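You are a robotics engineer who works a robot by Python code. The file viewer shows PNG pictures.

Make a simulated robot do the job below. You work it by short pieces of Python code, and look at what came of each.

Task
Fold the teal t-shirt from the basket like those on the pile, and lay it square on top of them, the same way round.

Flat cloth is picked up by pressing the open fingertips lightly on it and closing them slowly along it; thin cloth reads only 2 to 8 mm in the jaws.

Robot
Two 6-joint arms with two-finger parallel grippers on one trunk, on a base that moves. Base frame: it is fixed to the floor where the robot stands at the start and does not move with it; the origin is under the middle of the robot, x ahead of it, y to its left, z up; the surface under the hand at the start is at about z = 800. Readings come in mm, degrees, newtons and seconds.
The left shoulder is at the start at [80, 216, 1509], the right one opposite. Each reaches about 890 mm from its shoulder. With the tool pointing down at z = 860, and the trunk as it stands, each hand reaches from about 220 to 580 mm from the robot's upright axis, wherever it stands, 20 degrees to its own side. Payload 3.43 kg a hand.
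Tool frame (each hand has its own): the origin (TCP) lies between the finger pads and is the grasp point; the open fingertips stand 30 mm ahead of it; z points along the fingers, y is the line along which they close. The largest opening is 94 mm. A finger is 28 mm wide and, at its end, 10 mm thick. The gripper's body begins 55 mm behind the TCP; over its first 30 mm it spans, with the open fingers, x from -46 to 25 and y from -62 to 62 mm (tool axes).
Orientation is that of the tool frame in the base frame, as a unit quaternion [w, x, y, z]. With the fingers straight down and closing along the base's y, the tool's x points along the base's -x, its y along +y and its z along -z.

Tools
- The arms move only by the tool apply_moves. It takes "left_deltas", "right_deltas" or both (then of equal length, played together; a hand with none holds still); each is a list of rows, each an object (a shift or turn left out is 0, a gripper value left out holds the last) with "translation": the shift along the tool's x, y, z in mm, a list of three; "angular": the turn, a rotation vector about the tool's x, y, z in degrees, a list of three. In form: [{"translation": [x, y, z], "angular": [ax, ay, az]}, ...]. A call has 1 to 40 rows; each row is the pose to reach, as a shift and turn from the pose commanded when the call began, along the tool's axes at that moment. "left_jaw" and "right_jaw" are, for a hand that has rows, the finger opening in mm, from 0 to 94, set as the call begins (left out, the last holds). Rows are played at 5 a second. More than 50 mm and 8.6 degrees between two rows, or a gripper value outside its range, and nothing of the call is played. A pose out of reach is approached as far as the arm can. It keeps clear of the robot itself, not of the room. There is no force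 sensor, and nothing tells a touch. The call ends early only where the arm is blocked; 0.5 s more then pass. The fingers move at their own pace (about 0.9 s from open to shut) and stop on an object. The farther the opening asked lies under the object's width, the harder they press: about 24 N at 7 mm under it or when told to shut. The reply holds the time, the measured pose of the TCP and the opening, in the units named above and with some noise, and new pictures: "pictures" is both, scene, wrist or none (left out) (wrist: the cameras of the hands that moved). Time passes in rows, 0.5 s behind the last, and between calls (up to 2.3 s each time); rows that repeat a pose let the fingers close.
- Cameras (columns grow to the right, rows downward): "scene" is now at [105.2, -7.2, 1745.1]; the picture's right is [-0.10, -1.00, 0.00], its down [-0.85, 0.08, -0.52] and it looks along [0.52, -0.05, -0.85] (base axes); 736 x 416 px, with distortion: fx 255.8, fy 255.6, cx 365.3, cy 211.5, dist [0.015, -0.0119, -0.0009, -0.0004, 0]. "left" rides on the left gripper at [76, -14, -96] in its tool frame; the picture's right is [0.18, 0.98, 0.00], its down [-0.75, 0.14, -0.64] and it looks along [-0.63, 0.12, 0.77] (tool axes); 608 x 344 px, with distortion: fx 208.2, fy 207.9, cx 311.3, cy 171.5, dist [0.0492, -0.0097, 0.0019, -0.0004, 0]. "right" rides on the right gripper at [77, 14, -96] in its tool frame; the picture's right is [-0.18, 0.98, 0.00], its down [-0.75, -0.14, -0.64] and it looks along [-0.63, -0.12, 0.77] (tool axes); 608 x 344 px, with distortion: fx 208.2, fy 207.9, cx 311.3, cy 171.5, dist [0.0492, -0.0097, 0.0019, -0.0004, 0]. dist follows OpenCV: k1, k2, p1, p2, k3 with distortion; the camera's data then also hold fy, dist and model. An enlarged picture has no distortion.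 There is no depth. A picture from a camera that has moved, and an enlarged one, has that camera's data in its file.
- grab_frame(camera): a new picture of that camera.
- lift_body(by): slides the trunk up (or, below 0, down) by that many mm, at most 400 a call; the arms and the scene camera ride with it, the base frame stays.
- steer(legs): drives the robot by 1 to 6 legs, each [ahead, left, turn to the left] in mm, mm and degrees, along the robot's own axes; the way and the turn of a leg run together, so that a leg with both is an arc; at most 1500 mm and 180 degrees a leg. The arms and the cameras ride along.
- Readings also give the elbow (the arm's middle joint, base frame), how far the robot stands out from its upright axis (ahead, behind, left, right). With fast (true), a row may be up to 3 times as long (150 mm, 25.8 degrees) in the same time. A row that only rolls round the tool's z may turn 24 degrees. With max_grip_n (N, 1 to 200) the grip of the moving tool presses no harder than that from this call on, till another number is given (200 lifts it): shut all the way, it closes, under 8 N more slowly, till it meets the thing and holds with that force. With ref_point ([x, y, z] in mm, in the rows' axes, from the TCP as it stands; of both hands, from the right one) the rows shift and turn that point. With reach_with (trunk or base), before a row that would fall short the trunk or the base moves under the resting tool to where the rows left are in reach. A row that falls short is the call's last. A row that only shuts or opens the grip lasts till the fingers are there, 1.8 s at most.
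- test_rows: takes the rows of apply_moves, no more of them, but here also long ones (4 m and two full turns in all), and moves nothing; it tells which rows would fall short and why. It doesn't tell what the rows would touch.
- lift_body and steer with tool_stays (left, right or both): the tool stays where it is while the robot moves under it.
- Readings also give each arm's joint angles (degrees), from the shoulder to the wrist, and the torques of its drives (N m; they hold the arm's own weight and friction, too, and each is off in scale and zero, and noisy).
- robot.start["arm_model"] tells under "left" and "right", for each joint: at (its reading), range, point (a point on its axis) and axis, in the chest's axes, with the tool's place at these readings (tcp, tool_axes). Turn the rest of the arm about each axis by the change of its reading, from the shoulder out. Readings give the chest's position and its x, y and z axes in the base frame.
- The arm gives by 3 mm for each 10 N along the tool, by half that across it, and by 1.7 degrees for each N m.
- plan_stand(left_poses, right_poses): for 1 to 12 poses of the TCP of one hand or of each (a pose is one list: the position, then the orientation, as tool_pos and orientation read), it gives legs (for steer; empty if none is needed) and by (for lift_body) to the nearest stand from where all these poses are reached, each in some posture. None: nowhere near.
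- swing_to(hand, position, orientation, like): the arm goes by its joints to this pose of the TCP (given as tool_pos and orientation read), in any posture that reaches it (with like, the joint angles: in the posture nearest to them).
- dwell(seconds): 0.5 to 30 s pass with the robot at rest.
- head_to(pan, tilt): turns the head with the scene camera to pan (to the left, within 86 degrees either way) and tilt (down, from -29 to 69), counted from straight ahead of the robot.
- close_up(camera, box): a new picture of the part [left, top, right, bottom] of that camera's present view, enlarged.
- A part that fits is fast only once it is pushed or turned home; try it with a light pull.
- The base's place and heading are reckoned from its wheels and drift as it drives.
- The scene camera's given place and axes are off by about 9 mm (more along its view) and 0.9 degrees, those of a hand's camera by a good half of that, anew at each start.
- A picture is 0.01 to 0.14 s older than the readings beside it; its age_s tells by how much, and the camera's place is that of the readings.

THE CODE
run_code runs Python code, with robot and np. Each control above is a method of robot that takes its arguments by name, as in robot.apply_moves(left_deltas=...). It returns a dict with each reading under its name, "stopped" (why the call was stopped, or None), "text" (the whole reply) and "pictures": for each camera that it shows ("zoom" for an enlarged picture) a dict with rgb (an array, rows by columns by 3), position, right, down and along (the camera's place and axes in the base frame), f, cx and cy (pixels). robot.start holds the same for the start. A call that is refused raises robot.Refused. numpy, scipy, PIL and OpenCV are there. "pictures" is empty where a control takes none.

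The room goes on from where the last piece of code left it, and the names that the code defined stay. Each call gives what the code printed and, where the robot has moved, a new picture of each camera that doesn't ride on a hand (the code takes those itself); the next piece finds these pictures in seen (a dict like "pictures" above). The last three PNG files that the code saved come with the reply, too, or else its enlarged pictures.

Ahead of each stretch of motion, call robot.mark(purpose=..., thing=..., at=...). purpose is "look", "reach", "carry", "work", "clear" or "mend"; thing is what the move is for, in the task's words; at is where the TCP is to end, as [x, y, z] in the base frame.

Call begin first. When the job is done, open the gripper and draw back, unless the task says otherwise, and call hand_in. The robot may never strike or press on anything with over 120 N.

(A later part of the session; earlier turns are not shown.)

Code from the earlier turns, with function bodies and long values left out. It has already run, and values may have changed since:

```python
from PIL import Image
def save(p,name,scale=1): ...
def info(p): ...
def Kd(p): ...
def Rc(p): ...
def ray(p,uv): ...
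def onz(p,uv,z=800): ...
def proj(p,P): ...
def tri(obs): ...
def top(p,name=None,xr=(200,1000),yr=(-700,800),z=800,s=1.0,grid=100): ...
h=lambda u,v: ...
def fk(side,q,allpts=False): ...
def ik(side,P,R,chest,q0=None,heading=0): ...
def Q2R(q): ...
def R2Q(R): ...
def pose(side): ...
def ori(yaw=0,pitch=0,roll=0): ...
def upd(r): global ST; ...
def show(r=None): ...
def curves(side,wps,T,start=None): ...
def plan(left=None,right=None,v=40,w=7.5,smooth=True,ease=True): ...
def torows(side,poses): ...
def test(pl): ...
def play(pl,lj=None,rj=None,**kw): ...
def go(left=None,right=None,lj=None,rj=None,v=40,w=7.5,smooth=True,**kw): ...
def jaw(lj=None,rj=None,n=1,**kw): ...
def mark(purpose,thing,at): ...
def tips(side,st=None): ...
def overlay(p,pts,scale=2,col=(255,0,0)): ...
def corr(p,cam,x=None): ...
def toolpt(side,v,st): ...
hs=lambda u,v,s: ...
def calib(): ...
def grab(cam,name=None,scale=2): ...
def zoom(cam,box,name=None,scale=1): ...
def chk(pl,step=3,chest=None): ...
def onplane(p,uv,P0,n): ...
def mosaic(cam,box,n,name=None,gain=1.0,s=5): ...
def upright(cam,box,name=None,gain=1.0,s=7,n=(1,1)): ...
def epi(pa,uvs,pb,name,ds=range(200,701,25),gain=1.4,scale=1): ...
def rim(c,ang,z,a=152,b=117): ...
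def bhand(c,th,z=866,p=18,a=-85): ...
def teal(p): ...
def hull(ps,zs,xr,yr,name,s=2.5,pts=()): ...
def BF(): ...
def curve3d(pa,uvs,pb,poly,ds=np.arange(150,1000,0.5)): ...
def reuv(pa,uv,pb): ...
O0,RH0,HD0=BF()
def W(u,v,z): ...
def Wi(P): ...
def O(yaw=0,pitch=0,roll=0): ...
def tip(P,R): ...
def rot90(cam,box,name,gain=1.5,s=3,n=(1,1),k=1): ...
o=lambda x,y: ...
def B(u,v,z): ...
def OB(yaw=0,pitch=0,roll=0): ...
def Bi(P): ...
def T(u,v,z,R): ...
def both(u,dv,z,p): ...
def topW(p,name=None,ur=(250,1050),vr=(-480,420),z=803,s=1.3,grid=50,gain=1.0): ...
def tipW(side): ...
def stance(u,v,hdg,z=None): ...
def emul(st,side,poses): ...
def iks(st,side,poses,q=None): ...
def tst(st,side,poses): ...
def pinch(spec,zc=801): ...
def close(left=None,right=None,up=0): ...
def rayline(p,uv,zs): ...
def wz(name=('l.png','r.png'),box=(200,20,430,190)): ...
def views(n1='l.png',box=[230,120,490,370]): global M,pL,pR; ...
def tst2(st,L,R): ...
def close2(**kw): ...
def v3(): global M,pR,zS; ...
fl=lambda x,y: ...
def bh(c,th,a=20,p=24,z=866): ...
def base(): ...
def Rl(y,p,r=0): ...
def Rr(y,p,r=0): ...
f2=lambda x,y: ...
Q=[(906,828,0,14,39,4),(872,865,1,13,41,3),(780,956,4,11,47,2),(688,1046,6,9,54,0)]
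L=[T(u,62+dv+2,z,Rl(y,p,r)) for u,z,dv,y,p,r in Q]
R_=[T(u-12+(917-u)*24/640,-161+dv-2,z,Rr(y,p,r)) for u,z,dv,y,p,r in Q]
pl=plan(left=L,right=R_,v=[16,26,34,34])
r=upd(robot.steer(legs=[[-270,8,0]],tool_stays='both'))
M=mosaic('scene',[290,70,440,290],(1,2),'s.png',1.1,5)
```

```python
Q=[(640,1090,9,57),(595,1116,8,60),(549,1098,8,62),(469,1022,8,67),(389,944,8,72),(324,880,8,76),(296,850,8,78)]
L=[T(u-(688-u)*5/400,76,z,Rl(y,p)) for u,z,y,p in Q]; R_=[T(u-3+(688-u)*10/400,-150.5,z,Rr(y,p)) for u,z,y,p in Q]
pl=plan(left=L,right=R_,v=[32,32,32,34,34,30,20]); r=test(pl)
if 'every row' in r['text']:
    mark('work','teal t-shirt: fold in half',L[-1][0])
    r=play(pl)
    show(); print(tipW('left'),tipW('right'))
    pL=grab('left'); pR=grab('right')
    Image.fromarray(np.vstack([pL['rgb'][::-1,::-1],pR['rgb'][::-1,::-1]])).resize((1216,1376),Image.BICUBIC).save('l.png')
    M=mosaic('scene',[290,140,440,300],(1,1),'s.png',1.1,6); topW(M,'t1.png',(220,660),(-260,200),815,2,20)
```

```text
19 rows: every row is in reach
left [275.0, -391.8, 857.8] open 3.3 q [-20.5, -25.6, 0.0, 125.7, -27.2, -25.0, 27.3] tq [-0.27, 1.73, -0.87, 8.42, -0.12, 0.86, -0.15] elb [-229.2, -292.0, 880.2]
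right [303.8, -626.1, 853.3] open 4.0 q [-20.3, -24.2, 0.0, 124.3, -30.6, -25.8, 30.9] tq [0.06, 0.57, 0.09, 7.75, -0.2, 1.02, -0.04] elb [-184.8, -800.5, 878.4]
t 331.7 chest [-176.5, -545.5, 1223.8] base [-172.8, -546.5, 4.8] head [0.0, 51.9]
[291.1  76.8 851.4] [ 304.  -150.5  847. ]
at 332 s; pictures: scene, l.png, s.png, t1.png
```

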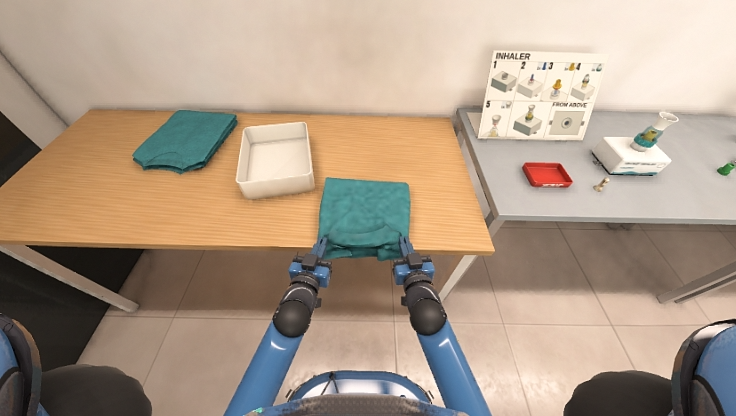

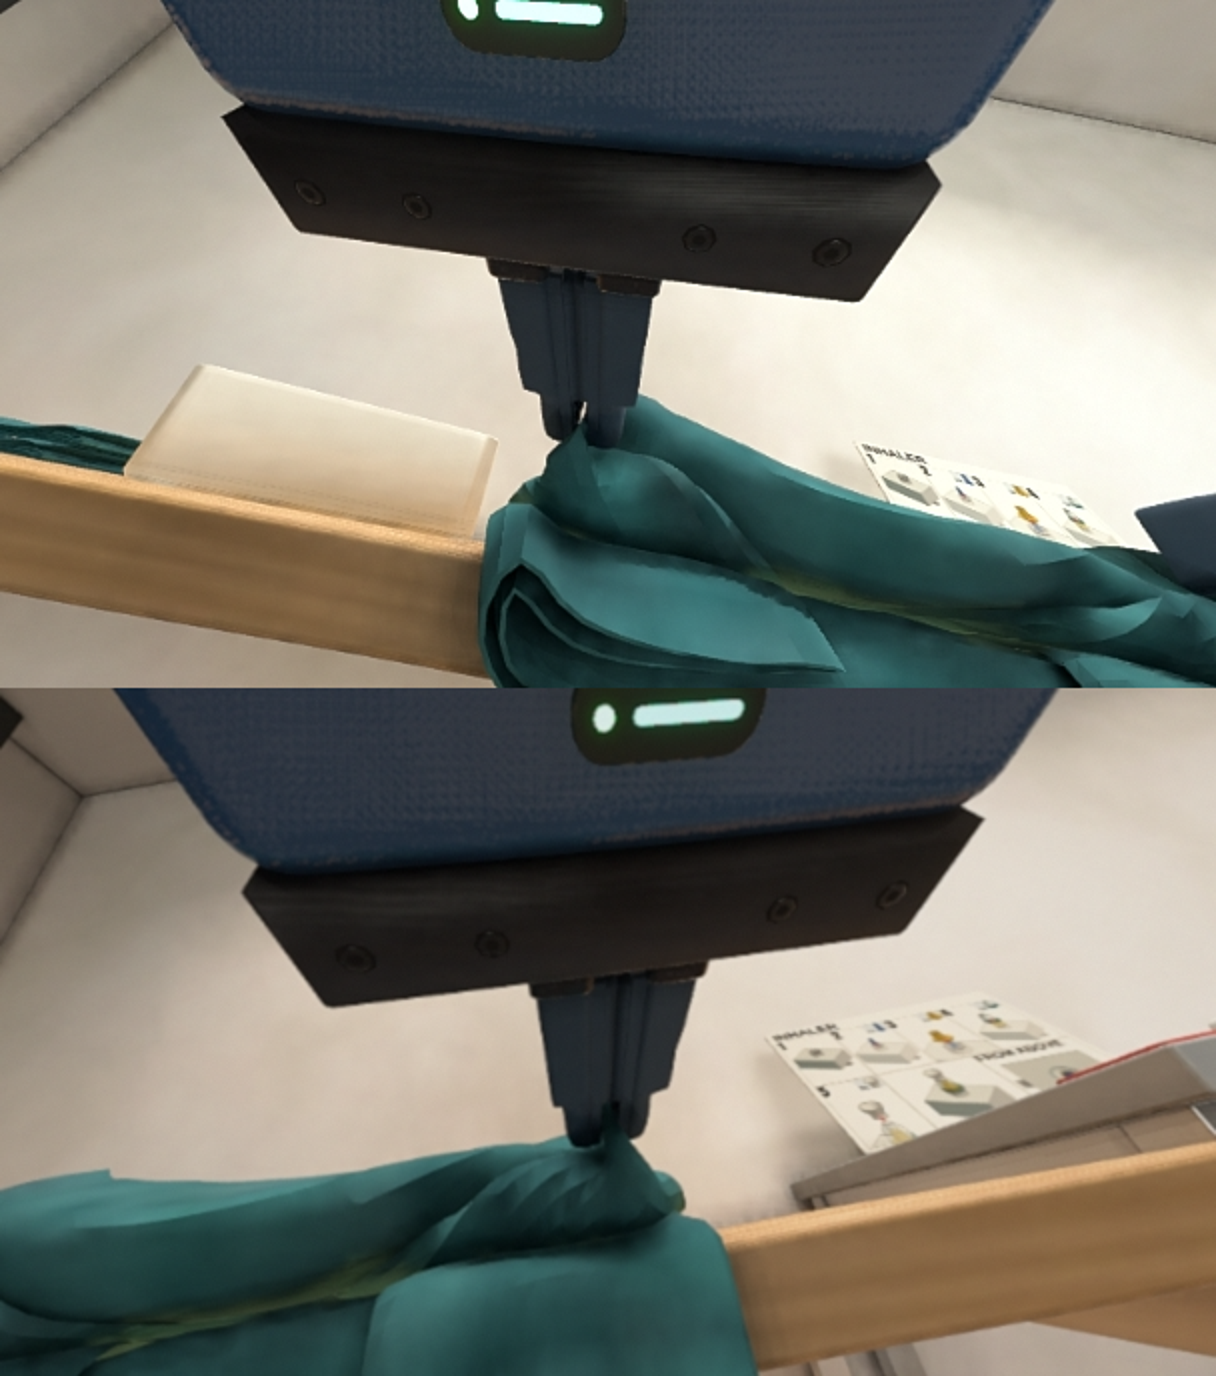

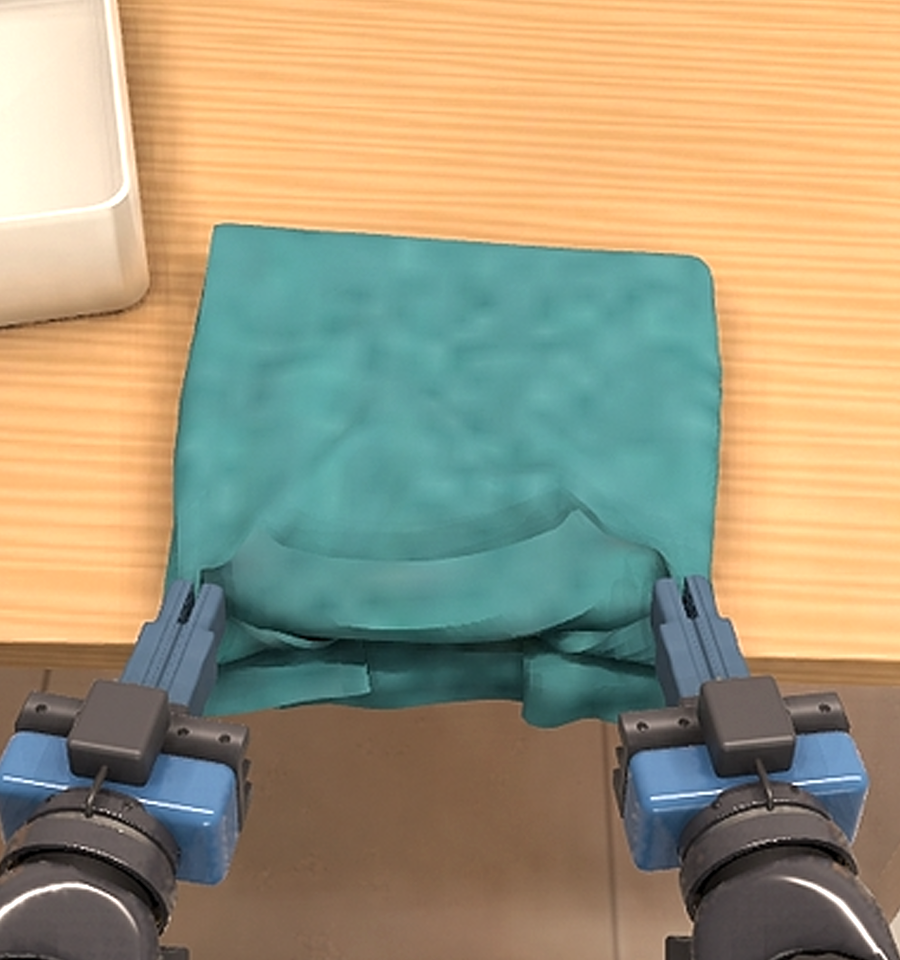

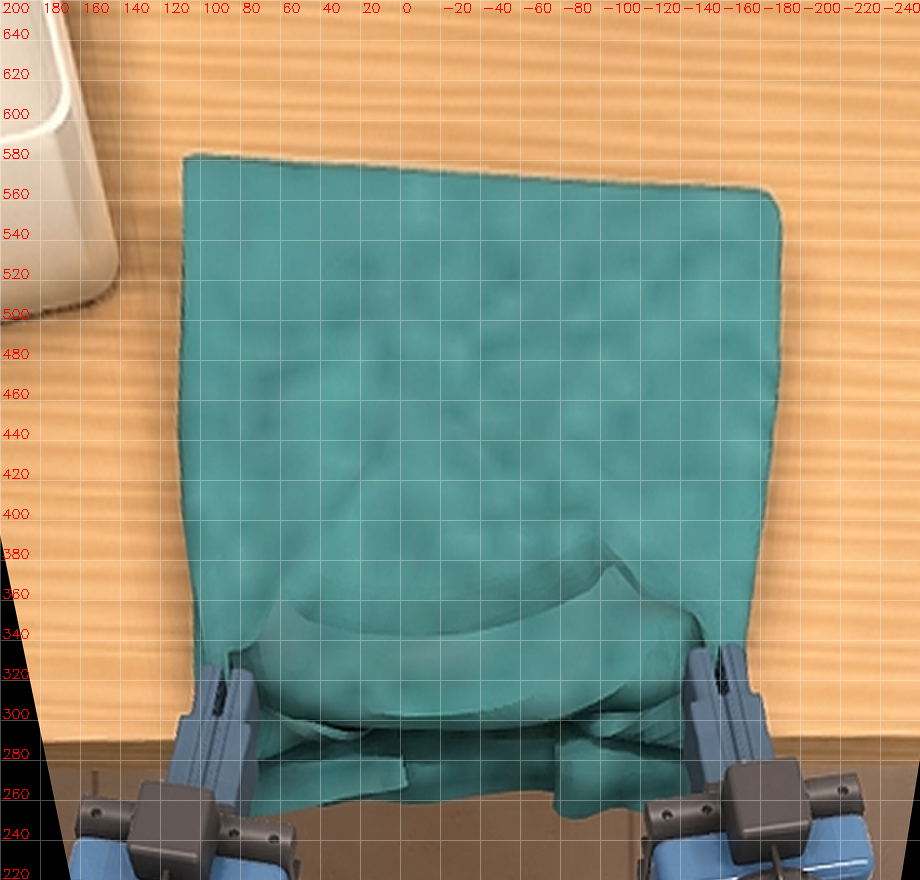

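```python
RA=Rl(8,80); RB=Rr(8,80)
mark('clear','teal t-shirt: shoulder corners',T(235,76,850,RA)[0])
L=[T(286,76,843,RA),T(282,76,838,RA),T(282,76,838,RA),T(280,76,839,RA),T(268,76,843,RA),T(250,76,848,RA),T(232,76,850,RA)]
R_=[T(301,-150.5,841,RB),T(298,-150.5,837,RB),T(298,-150.5,837,RB),T(296,-150.5,838,RB),T(280,-151,843,RB),T(256,-152,848,RB),T(234,-153,850,RB)]
pl={'left':L,'right':R_}; r=test(pl)
if 'every row' in r['text']:
    r=play(pl,lj=40,rj=40)
    show(); print(tipW('left'),tipW('right'))
    pL=grab('left'); pR=grab('right')
    Image.fromarray(np.vstack([pL['rgb'][::-1,::-1],pR['rgb'][::-1,::-1]])).resize((1216,1376),Image.BICUBIC).save('l.png')
    M=mosaic('scene',[290,140,440,300],(1,1),'s.png',1.1,6); topW(M,'t1.png',(200,660),(-260,200),815,2,20)
```

```text
7 rows: every row is in reach
left [215.5, -397.5, 853.2] open 40.4 q [-29.3, -35.2, 0.0, 128.5, -56.9, -24.3, 58.5] tq [0.03, -0.86, -0.89, 7.9, -0.31, 0.72, -0.14] elb [-276.0, -249.1, 905.2]
right [233.0, -631.8, 858.2] open 39.6 q [-31.1, -35.5, 0.0, 129.5, -59.9, -27.9, 61.1] tq [0.34, -1.07, -0.09, 7.71, -0.46, 0.62, -0.04] elb [-224.7, -859.3, 911.1]
t 334.2 chest [-176.0, -545.4, 1223.7] base [-172.8, -546.5, 4.8] head [0.0, 51.9]
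[231.6  75.3 848. ] [ 233.2 -151.5  853. ]
at 335 s; pictures: scene, l.png, s.png, t1.png
```

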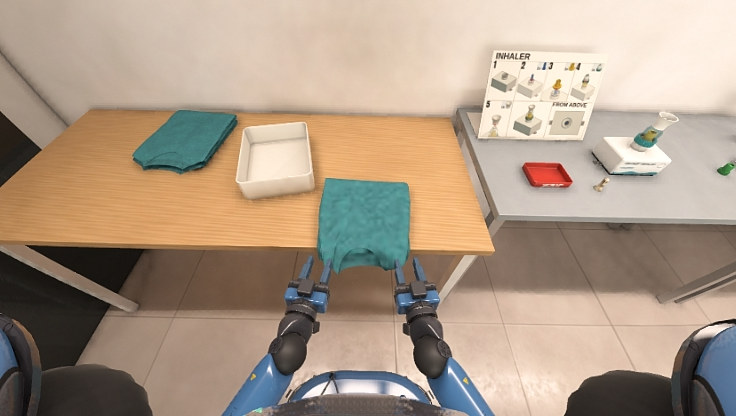

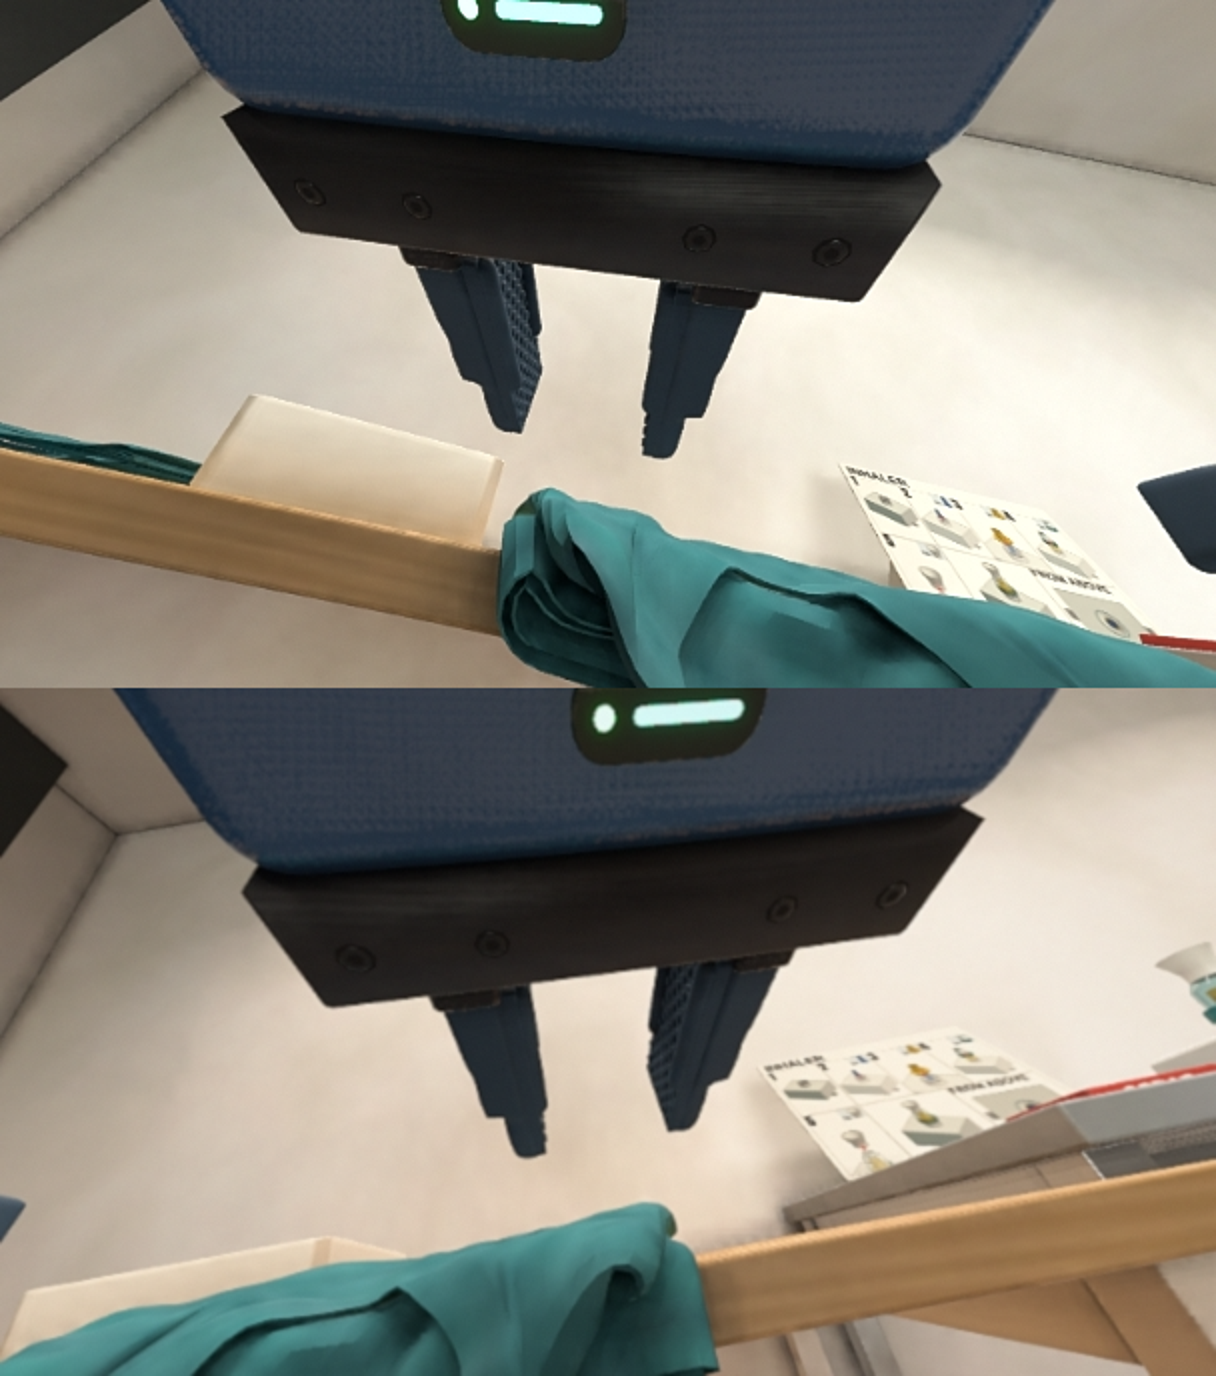

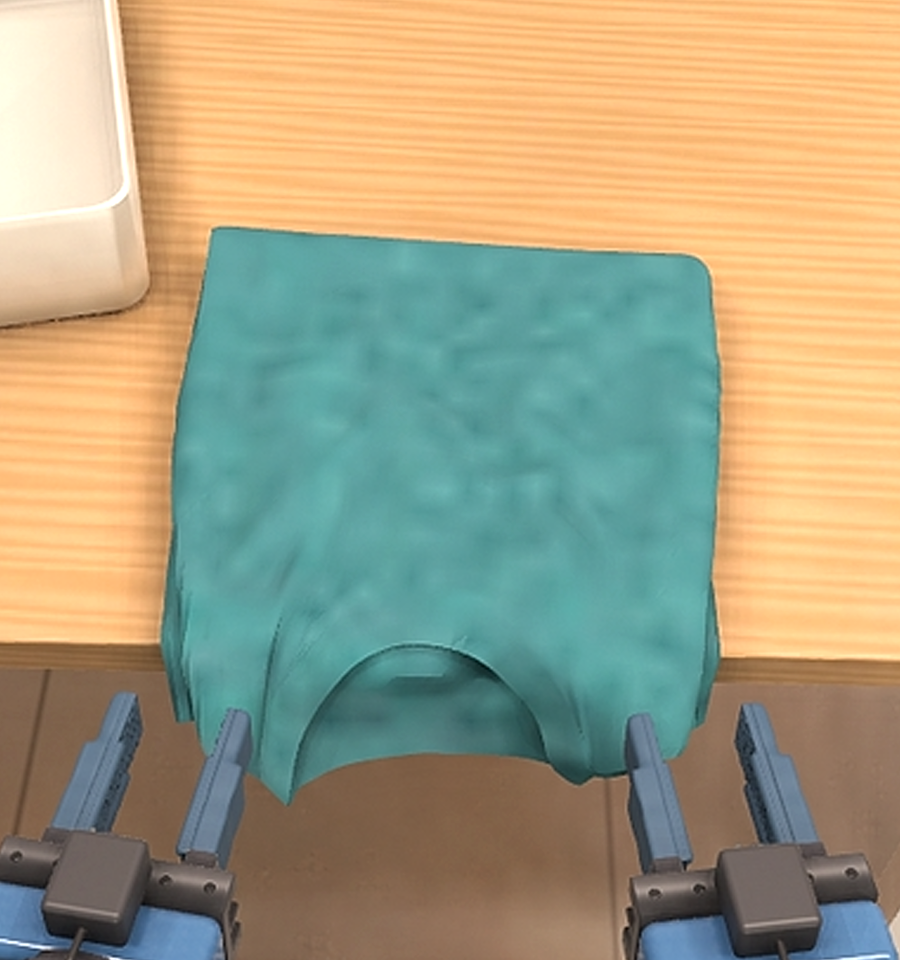

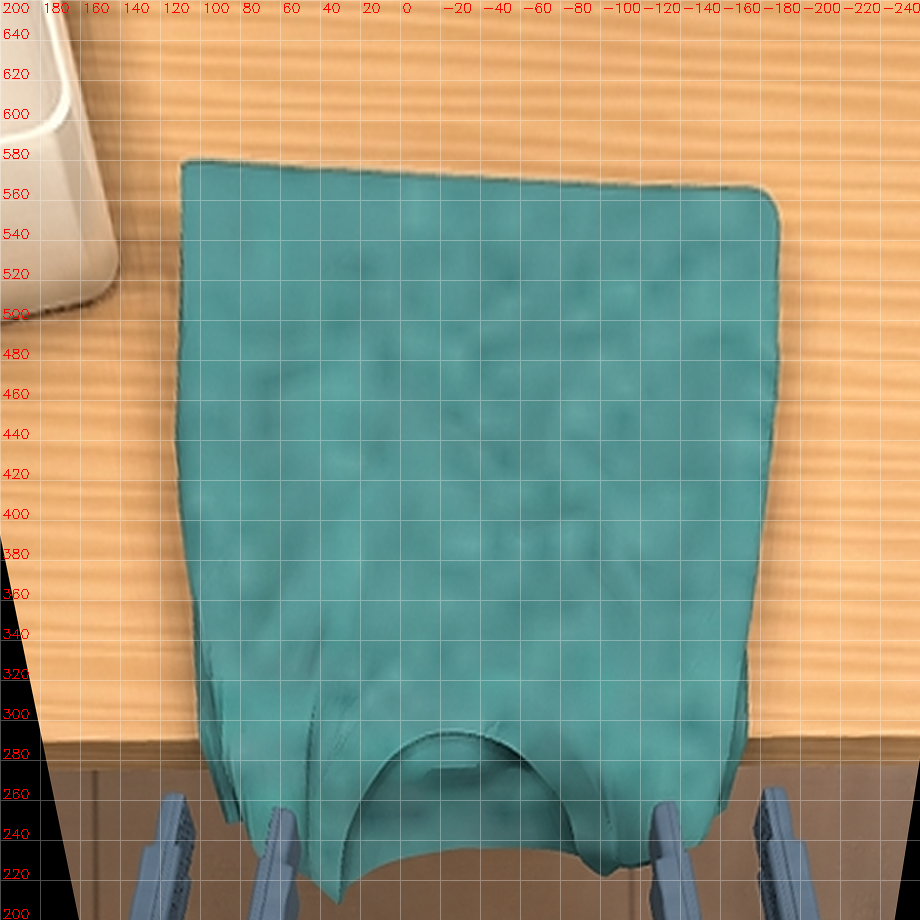

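```python
def Fl(p,y=0): return O(-y,p,-90)
def Fr(p,y=0): return O(y,p,90)
L=[T(205,80,835,O(-7,85,-35)),T(200,78,785,Fl(98,4))]; R_=[T(205,-155,838,O(7,85,35)),T(200,-152,785,Fr(98,4))]
pl=plan(left=L,right=R_,v=30,w=8); r=test(pl); chk(pl,4)
if 'every row' in r['text']:
    mark('reach','teal t-shirt: open end of the folded shirt',T(292,75,795,Fl(98))[0])
    r=play(pl,lj=70,rj=70)
    show(); print(tipW('left'),tipW('right'))
    pL=grab('left'); pR=grab('right')
    Image.fromarray(np.hstack([np.rot90(pL['rgb'],1),np.rot90(pR['rgb'],-1)])).resize((1376,1216),Image.BICUBIC).save('l.png')
    M=mosaic('scene',[300,215,430,300],(1,1),'s.png',1.1,8)
```

```text
13 rows: every row is in reach
left 0 [ 212. -397.  852.] [-30.5 -35.6   0.  128.3 -60.7 -25.   58.6] 0.0 [-278. -245.  908.]
left 4 [ 188. -395.  838.] [-36.1 -38.7   0.  124.3 -87.2 -28.2  55.7] 0.0 [-283. -221.  918.]
left 8 [ 185. -396.  813.] [ -42.4  -36.2    0.   114.3 -107.1  -39.7   46.7] 0.0 [-261. -211.  909.]
left 12 [ 184. -399.  781.] [ -43.1  -32.5    0.   102.  -123.4  -47.1   37.8] 0.0 [-243. -223.  898.]
right 0 [ 229. -633.  857.] [-31.6 -36.1   0.  129.4 -62.5 -28.   60. ] 0.0 [-226. -863.  909.]
right 4 [ 205. -637.  841.] [-38.5 -39.2   0.  125.  -86.9 -32.4  55.6] 0.0 [-224. -891.  919.]
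right 8 [ 201. -636.  815.] [ -45.   -36.5    0.   114.7 -104.8  -43.8   44.9] 0.0 [-198. -895.  910.]
right 12 [ 199. -633.  781.] [ -45.7  -32.5    0.   102.  -119.9  -50.7   35. ] 0.0 [-183. -880.  898.]
left [184.6, -397.9, 782.5] open 70.1 q [-42.8, -32.5, 0.0, 101.8, -123.5, -47.3, 38.0] tq [-0.06, -1.51, -0.9, 7.1, -0.72, -0.68, -0.09] elb [-242.3, -223.1, 899.4]
right [198.9, -634.3, 781.1] open 69.5 q [-45.5, -32.6, 0.0, 101.6, -120.9, -50.8, 35.7] tq [0.1, -1.87, 0.2, 7.2, -0.67, -0.69, 0.03] elb [-184.6, -880.6, 897.2]
t 338.4 chest [-176.5, -545.4, 1223.8] base [-172.8, -546.5, 4.8] head [0.0, 51.9]
[201.2  79.2 786.8] [ 199.3 -153.5  785.4]
at 338 s; pictures: scene, l.png, s.png
```

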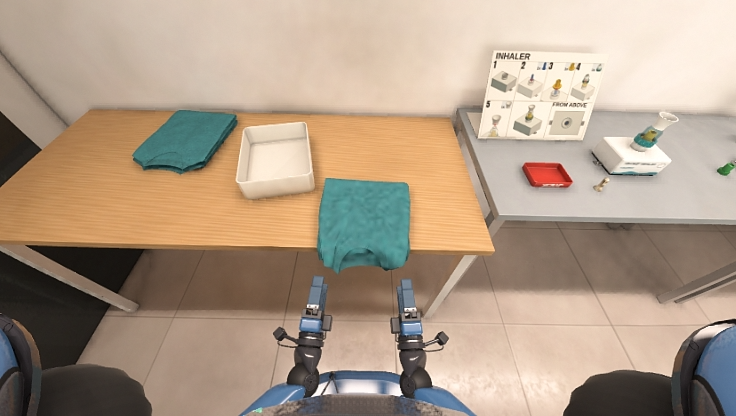

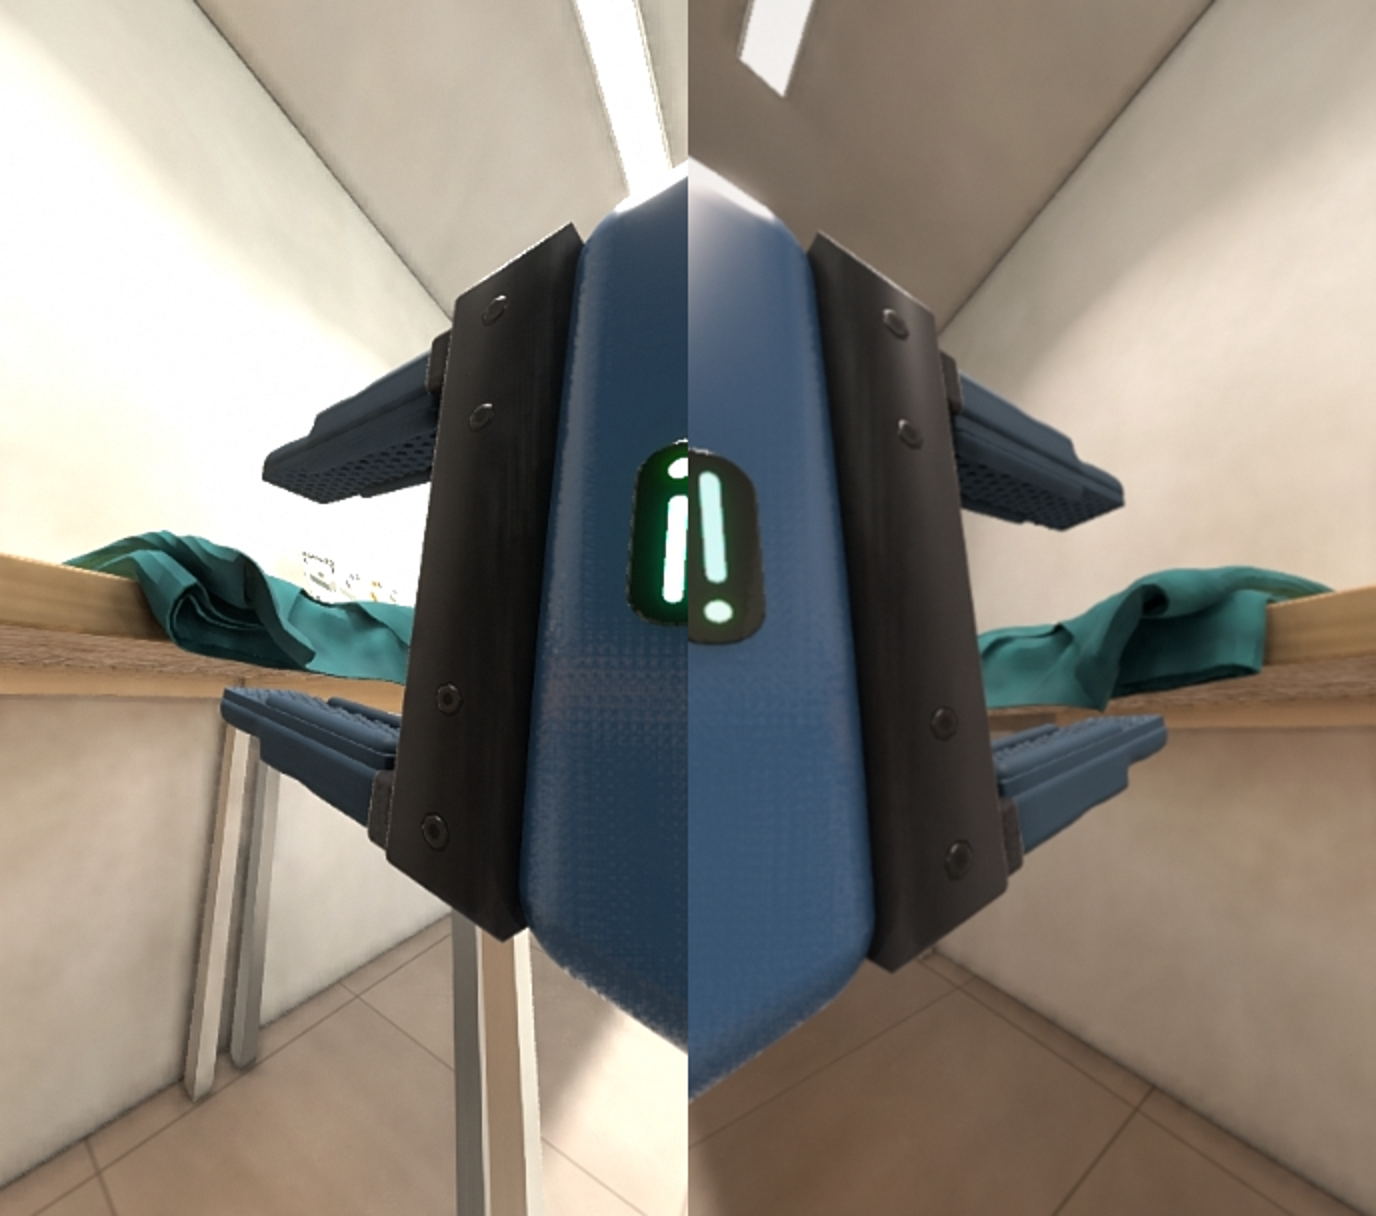

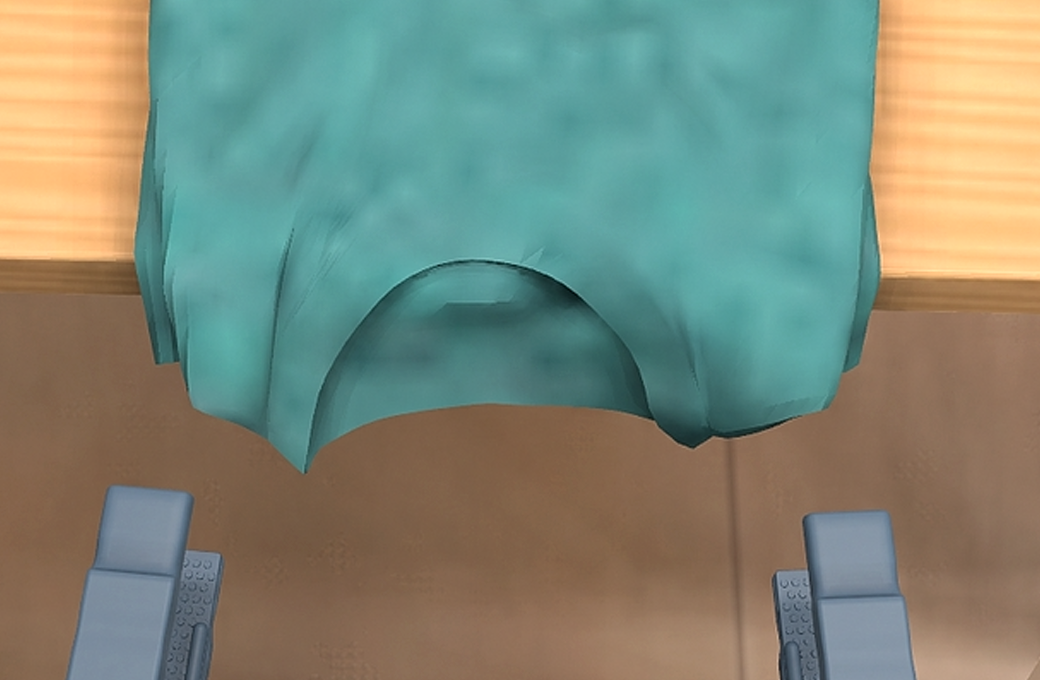

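```python
zL=mosaic('left',[230,10,370,220],(1,2),None,1.3,6); zR=mosaic('right',[240,0,380,210],(1,2),None,1.4,6)
a=np.rot90(np.clip(zL['rgb']*1.3,0,255).astype(np.uint8),1); b=np.rot90(np.clip(zR['rgb']*1.5,0,255).astype(np.uint8),-1)
Image.fromarray(a).save('z1.png'); Image.fromarray(b).save('z2.png'); print(a.shape,Wi(zL['position']),Wi(zR['position']))
```

```text
(840, 1260, 3) [ 81.8912453  162.98363699 750.3834738 ] [  78.57038876 -234.87246193  749.79800046]
at 338 s; pictures: z1.png, z2.png
```

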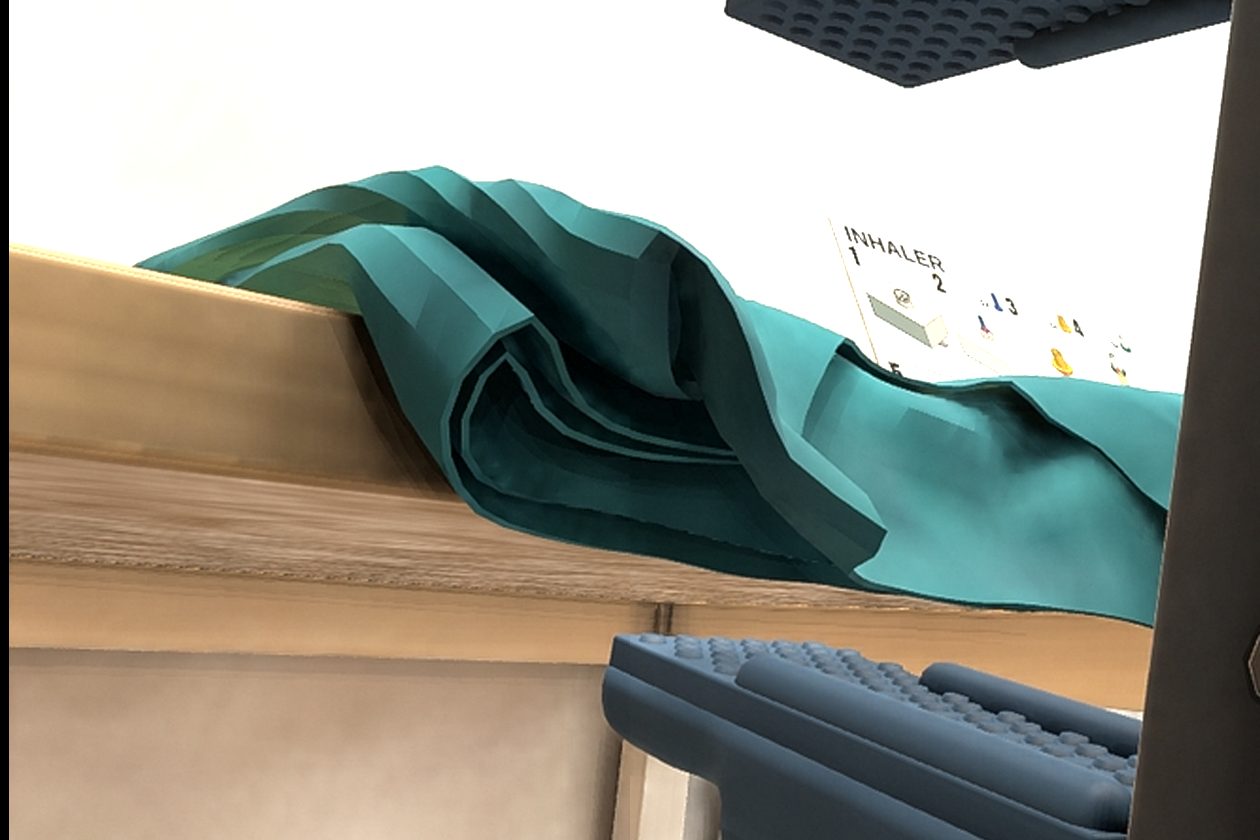

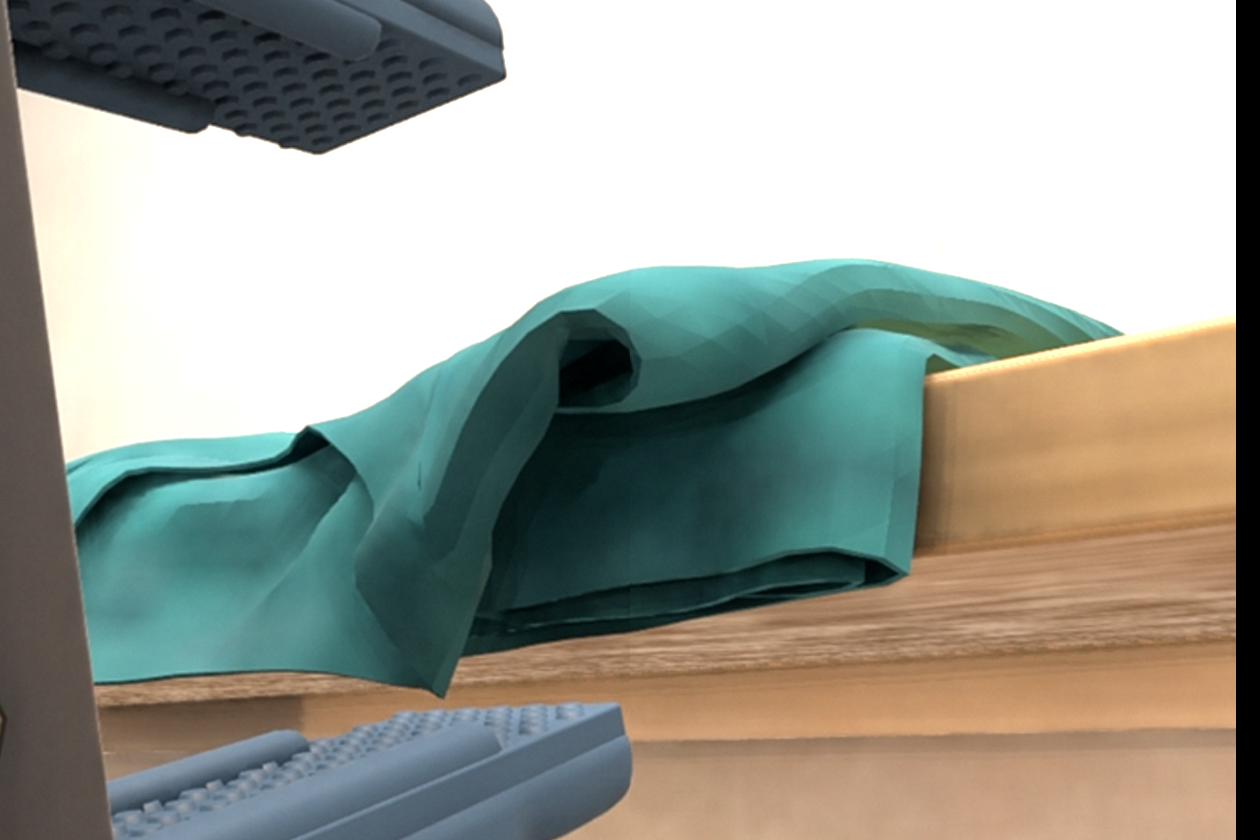

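```python
uL=lambda x,y:(839-y,x); uR=lambda x,y:(y,1259-x)
for nm,a,b in [('L hem outer',(157,365),(445,430)),('L hem top',(178,362),(530,320)),('L shoulder',(190,405),(645,255)),('L neck',(304,473),(885,532)),('L scoop',(478,260),(1010,382))]:
    X,e=tri([(M,a),(zL,uL(*b))]); print(nm,Wi(X).round(1),e)
for nm,a,b in [('R hem',(860,365),(908,572)),('R hem top',(843,374),(835,548)),('R shoulder',(828,408),(630,335)),('R neck',(693,448),(442,695)),('R neck2',(693,448),(358,580))]:
    X,e=tri([(M,a),(zR,uR(*b))]); print(nm,Wi(X).round(1),e)
def onu(p,uv,u):
    o=Wi(np.array(p['position'])); v=ray(p,uv)[0]@RH0; return o+v*(u-o[0])/v[0]
def onv(p,uv,vv):
    o=Wi(np.array(p['position'])); v=ray(p,uv)[0]@RH0; return o+v*(vv-o[1])/v[1]
for u in (295,300,305): print(u,onu(zL,uL(355,315),u).round(1),onu(zL,uL(400,490),u).round(1),onu(zR,uR(930,375),u).round(1),onu(zR,uR(920,553),u).round(1))
print(onu(zL,uL(20,248),300).round(1),onu(zR,uR(1230,318),300).round(1))
```

```text
L hem outer [266.3  92.2 776.7] [1.4, 1.4]
L hem top [259.8  82.9 793.7] [0.1, 0.1]
L shoulder [239.3  75.7 801.7] [0.8, 0.8]
L neck [230.2  35.8 765.8] [0.3, 0.3]
L scoop [285.6 -33.7 812.8] [11.1, 11.1]
R hem [ 281.  -173.7  765.6] [1.3, 1.3]
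R hem top [ 274.9 -166.1  769.8] [1.2, 1.2]
R shoulder [ 244.8 -153.4  801.2] [0.3, 0.3]
R neck [ 251.8 -109.5  751.2] [0.8, 0.8]
R neck2 [ 240.6 -105.6  771.1] [1.8, 1.8]
295 [295.   96.8 796.8] [295.   85.4 769.4] [ 295.  -178.8  797.7] [ 295.  -173.   769.9]
300 [300.   95.2 797.9] [300.   83.6 769.9] [ 300.  -177.5  798.8] [ 300.  -171.6  770.3]
305 [305.   93.6 799. ] [305.   81.8 770.3] [ 305.  -176.2  799.9] [ 305.  -170.2  770.8]
[300.  141.  797.7] [ 300.  -216.5  798.4]
at 338 s; pictures: none, as the robot has not moved
```

```python
def LF(side,u,v,z,p,g,y=0):
    """pose from the lower finger's inner tip point"""
    R=Fl(p,y) if side=='left' else Fr(p,y)
    n=R[:,1]*np.sign(R[2,1])
    return (W(u,v,z)+n*g/2-30*R[:,2],R)
Q=[(248,743,112),(282,758,121),(292,771,121)]
L=[LF('left',u,77,z,p,70,2) for u,z,p in Q]; R_=[LF('right',u,-155,z,p,70,2) for u,z,p in Q]
pl=plan(left=L,right=R_,v=[30,22,12],w=7); r=test(pl); chk(pl,3)
if 'every row' in r['text']:
    r=play(pl)
    show(); print(tipW('left'),tipW('right'))
def sv(boxL=[215,10,395,190],boxR=[215,10,395,190]):
    global zL,zR
    zL=mosaic('left',boxL,(1,2),None,1.3,5); zR=mosaic('right',boxR,(1,2),None,1.4,5)
    a=np.rot90(np.clip(zL['rgb']*1.25,0,255).astype(np.uint8),1); b=np.rot90(np.clip(zR['rgb']*1.5,0,255).astype(np.uint8),-1)
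    Image.fromarray(np.hstack([a,b])).save('z1.png')
sv()
```

```text
6 rows: every row is in reach
left 0 [ 193. -398.  775.] [ -40.4  -29.6    0.    96.8 -130.3  -49.4   44.1] 0.0 [-235. -238.  891.]
left 3 [ 251. -396.  772.] [ -27.3  -13.5    0.    72.5 -157.1  -65.7   67.2] 0.0 [-160. -305.  863.]
left 5 [ 261. -395.  786.] [ -25.9  -13.3    0.    75.  -158.   -63.1   67.3] 0.0 [-159. -307.  863.]
right 0 [ 208. -634.  774.] [ -41.9  -30.     0.    96.8 -128.2  -51.8   42.2] 0.0 [-181. -862.  892.]
right 3 [ 267. -631.  772.] [ -26.9  -14.2    0.    73.1 -155.8  -66.4   66. ] 0.0 [-124. -782.  864.]
right 5 [ 277. -630.  786.] [ -25.4  -14.     0.    75.6 -156.8  -63.7   66.1] 0.0 [-124. -780.  863.]
left [260.9, -396.4, 783.6] open 70.1 q [-25.7, -13.2, 0.0, 74.5, -158.5, -63.5, 67.8] tq [-0.61, 3.23, -0.91, 6.88, -0.23, -0.98, -0.17] elb [-157.5, -306.9, 864.0]
right [277.0, -629.3, 785.3] open 69.5 q [-26.3, -13.9, 0.0, 75.6, -155.4, -63.9, 65.2] tq [-1.17, 1.93, 0.13, 6.76, -0.34, -0.91, -0.1] elb [-122.0, -781.7, 864.2]
t 339.9 chest [-176.5, -545.4, 1223.7] base [-172.9, -546.5, 4.8] head [0.0, 51.9]
[273.4  76.4 799.1] [ 273.8 -155.4  800.6]
at 340 s; pictures: scene, z1.png
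```

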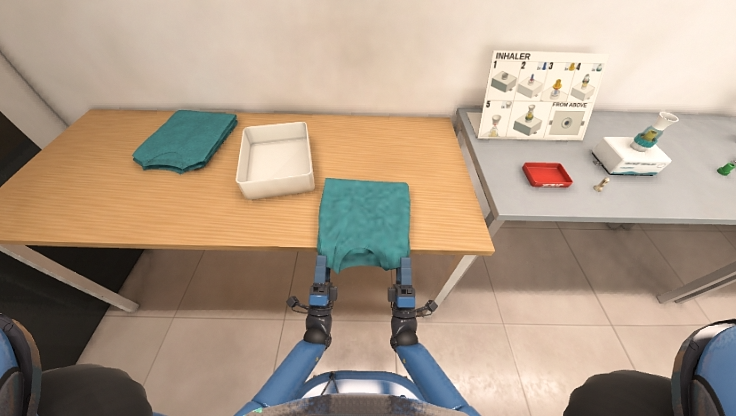

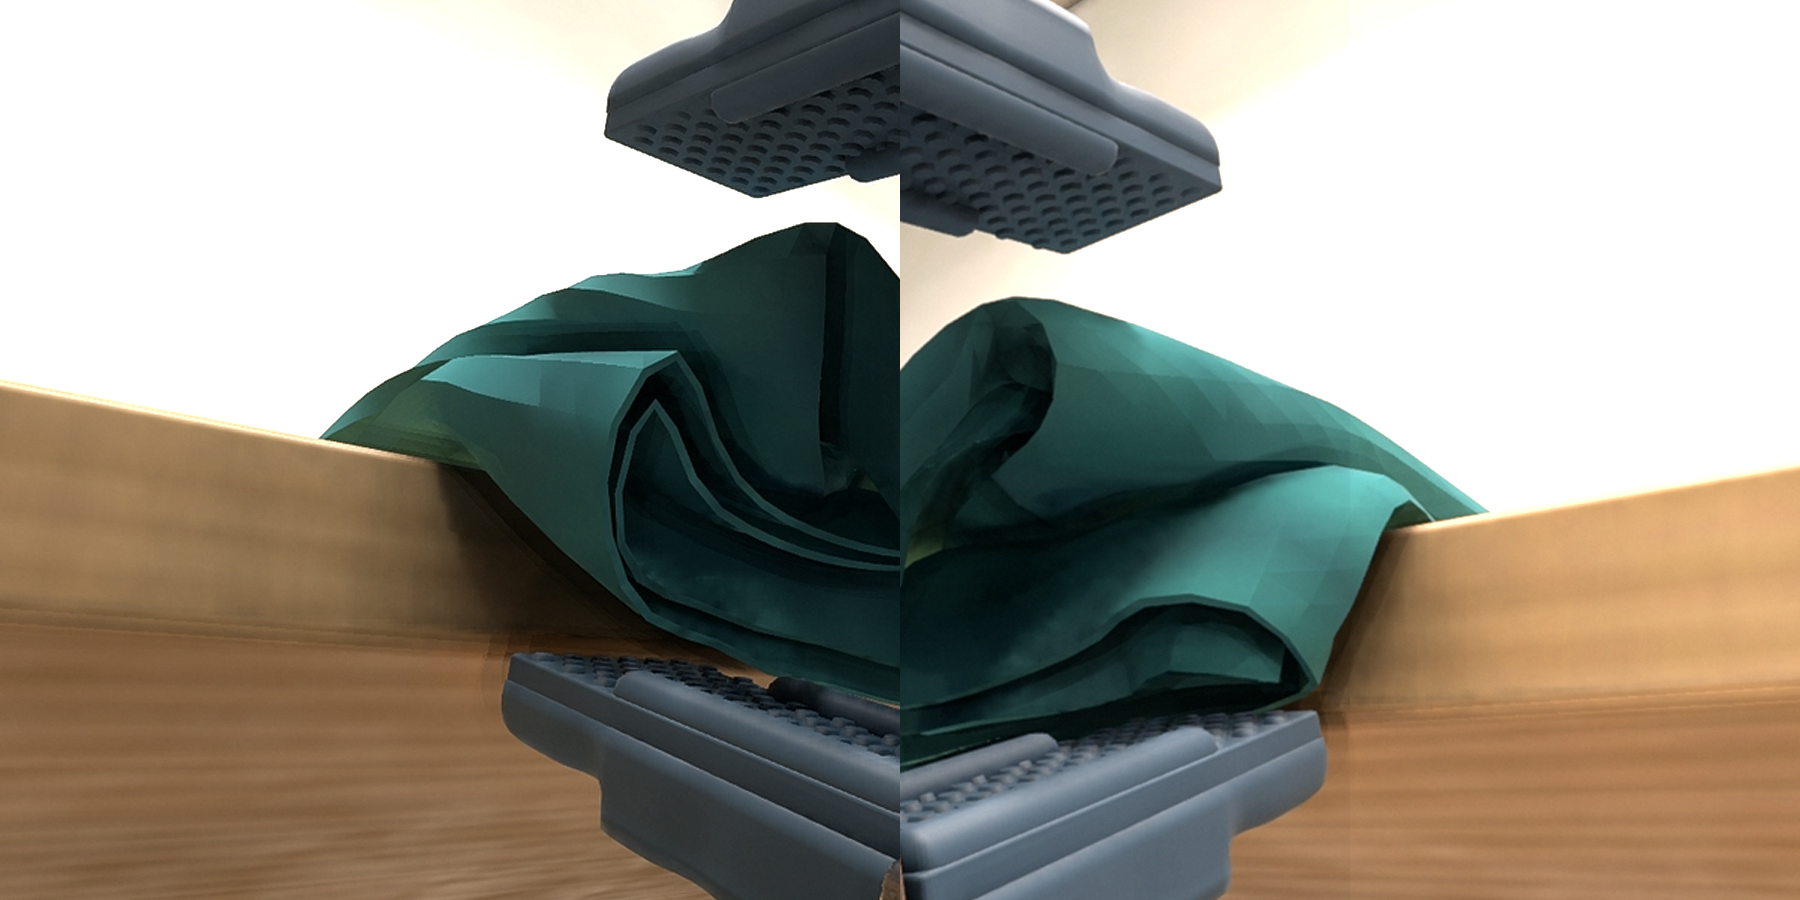

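```python
uL=lambda x,y:(899-y,x); uR=lambda x,y:(y,899-(x-900))
for u in (290,295,300,305): print(u,'L top',onu(zL,uL(200,418),u).round(1),'L bot',onu(zL,uL(200,620),u).round(1),'R top',onu(zR,uR(1650,490),u).round(1),'R bot',onu(zR,uR(1650,703),u).round(1))
for s,z,uv in (('left',zL,uL(511,655)),('right',zR,uR(1316,711))):
    P,R=pose(s); n=R[:,1]*np.sign(R[2,1]); Qp=tip(P,R)-n*35+R[:,0]*14
    print(s,Wi(Qp).round(1),onv(z,uv,Wi(Qp)[1]).round(1))
```

```text
290 L top [290.  128.5 792.2] L bot [290.  126.8 767.6] R top [ 290.  -209.2  791.8] R bot [ 290.  -206.8  766.8]
295 L top [295.  127.3 795.4] L bot [295.  125.5 769.8] R top [ 295.  -208.3  794.9] R bot [ 295.  -205.8  768.8]
300 L top [300.  126.  798.7] L bot [300.  124.2 771.9] R top [ 300.  -207.4  798. ] R bot [ 300.  -204.8  770.9]
305 L top [305.  124.8 801.9] L bot [305.  122.9 774.1] R top [ 305.  -206.5  801.1] R bot [ 305.  -203.7  772.9]
left [292.   89.7 769.1] [292.9  89.7 766.9]
right [ 292.  -168.7  770.4] [ 293.3 -168.7  769.6]
at 340 s; pictures: none, as the robot has not moved
```

```python
Q=[(290.5,783,116),(290.5,797,103)]
L=[LF('left',u,77,z,p,70,2) for u,z,p in Q]; R_=[LF('right',u,-155,z,p,70,2) for u,z,p in Q]
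pl=plan(left=L,right=R_,v=14,w=5); r=test(pl)
if 'every row' in r['text']:
    r=play(pl)
    show(); print(tipW('left'),tipW('right'))
    sv([215,40,395,220],[215,40,395,220])
    M=mosaic('scene',[300,170,430,300],(1,1),'s.png',1.1,7)
```

```text
5 rows: every row is in reach
left [267.6, -394.8, 826.7] open 70.1 q [-28.1, -23.0, 0.0, 102.3, -132.4, -34.4, 41.9] tq [-0.54, 1.85, -0.82, 7.6, -0.54, -0.92, -0.09] elb [-213.3, -281.9, 879.8]
right [282.7, -628.9, 823.2] open 69.6 q [-27.9, -23.6, 0.0, 101.9, -132.2, -36.5, 42.2] tq [-0.12, 0.36, -0.06, 7.61, -0.46, -0.76, -0.08] elb [-173.0, -814.1, 880.7]
t 341.5 chest [-176.5, -545.5, 1223.7] base [-172.8, -546.5, 4.8] head [0.0, 51.9]
[283.8  77.6 833.3] [ 282.9 -155.   830. ]
at 342 s; pictures: scene, z1.png, s.png
```

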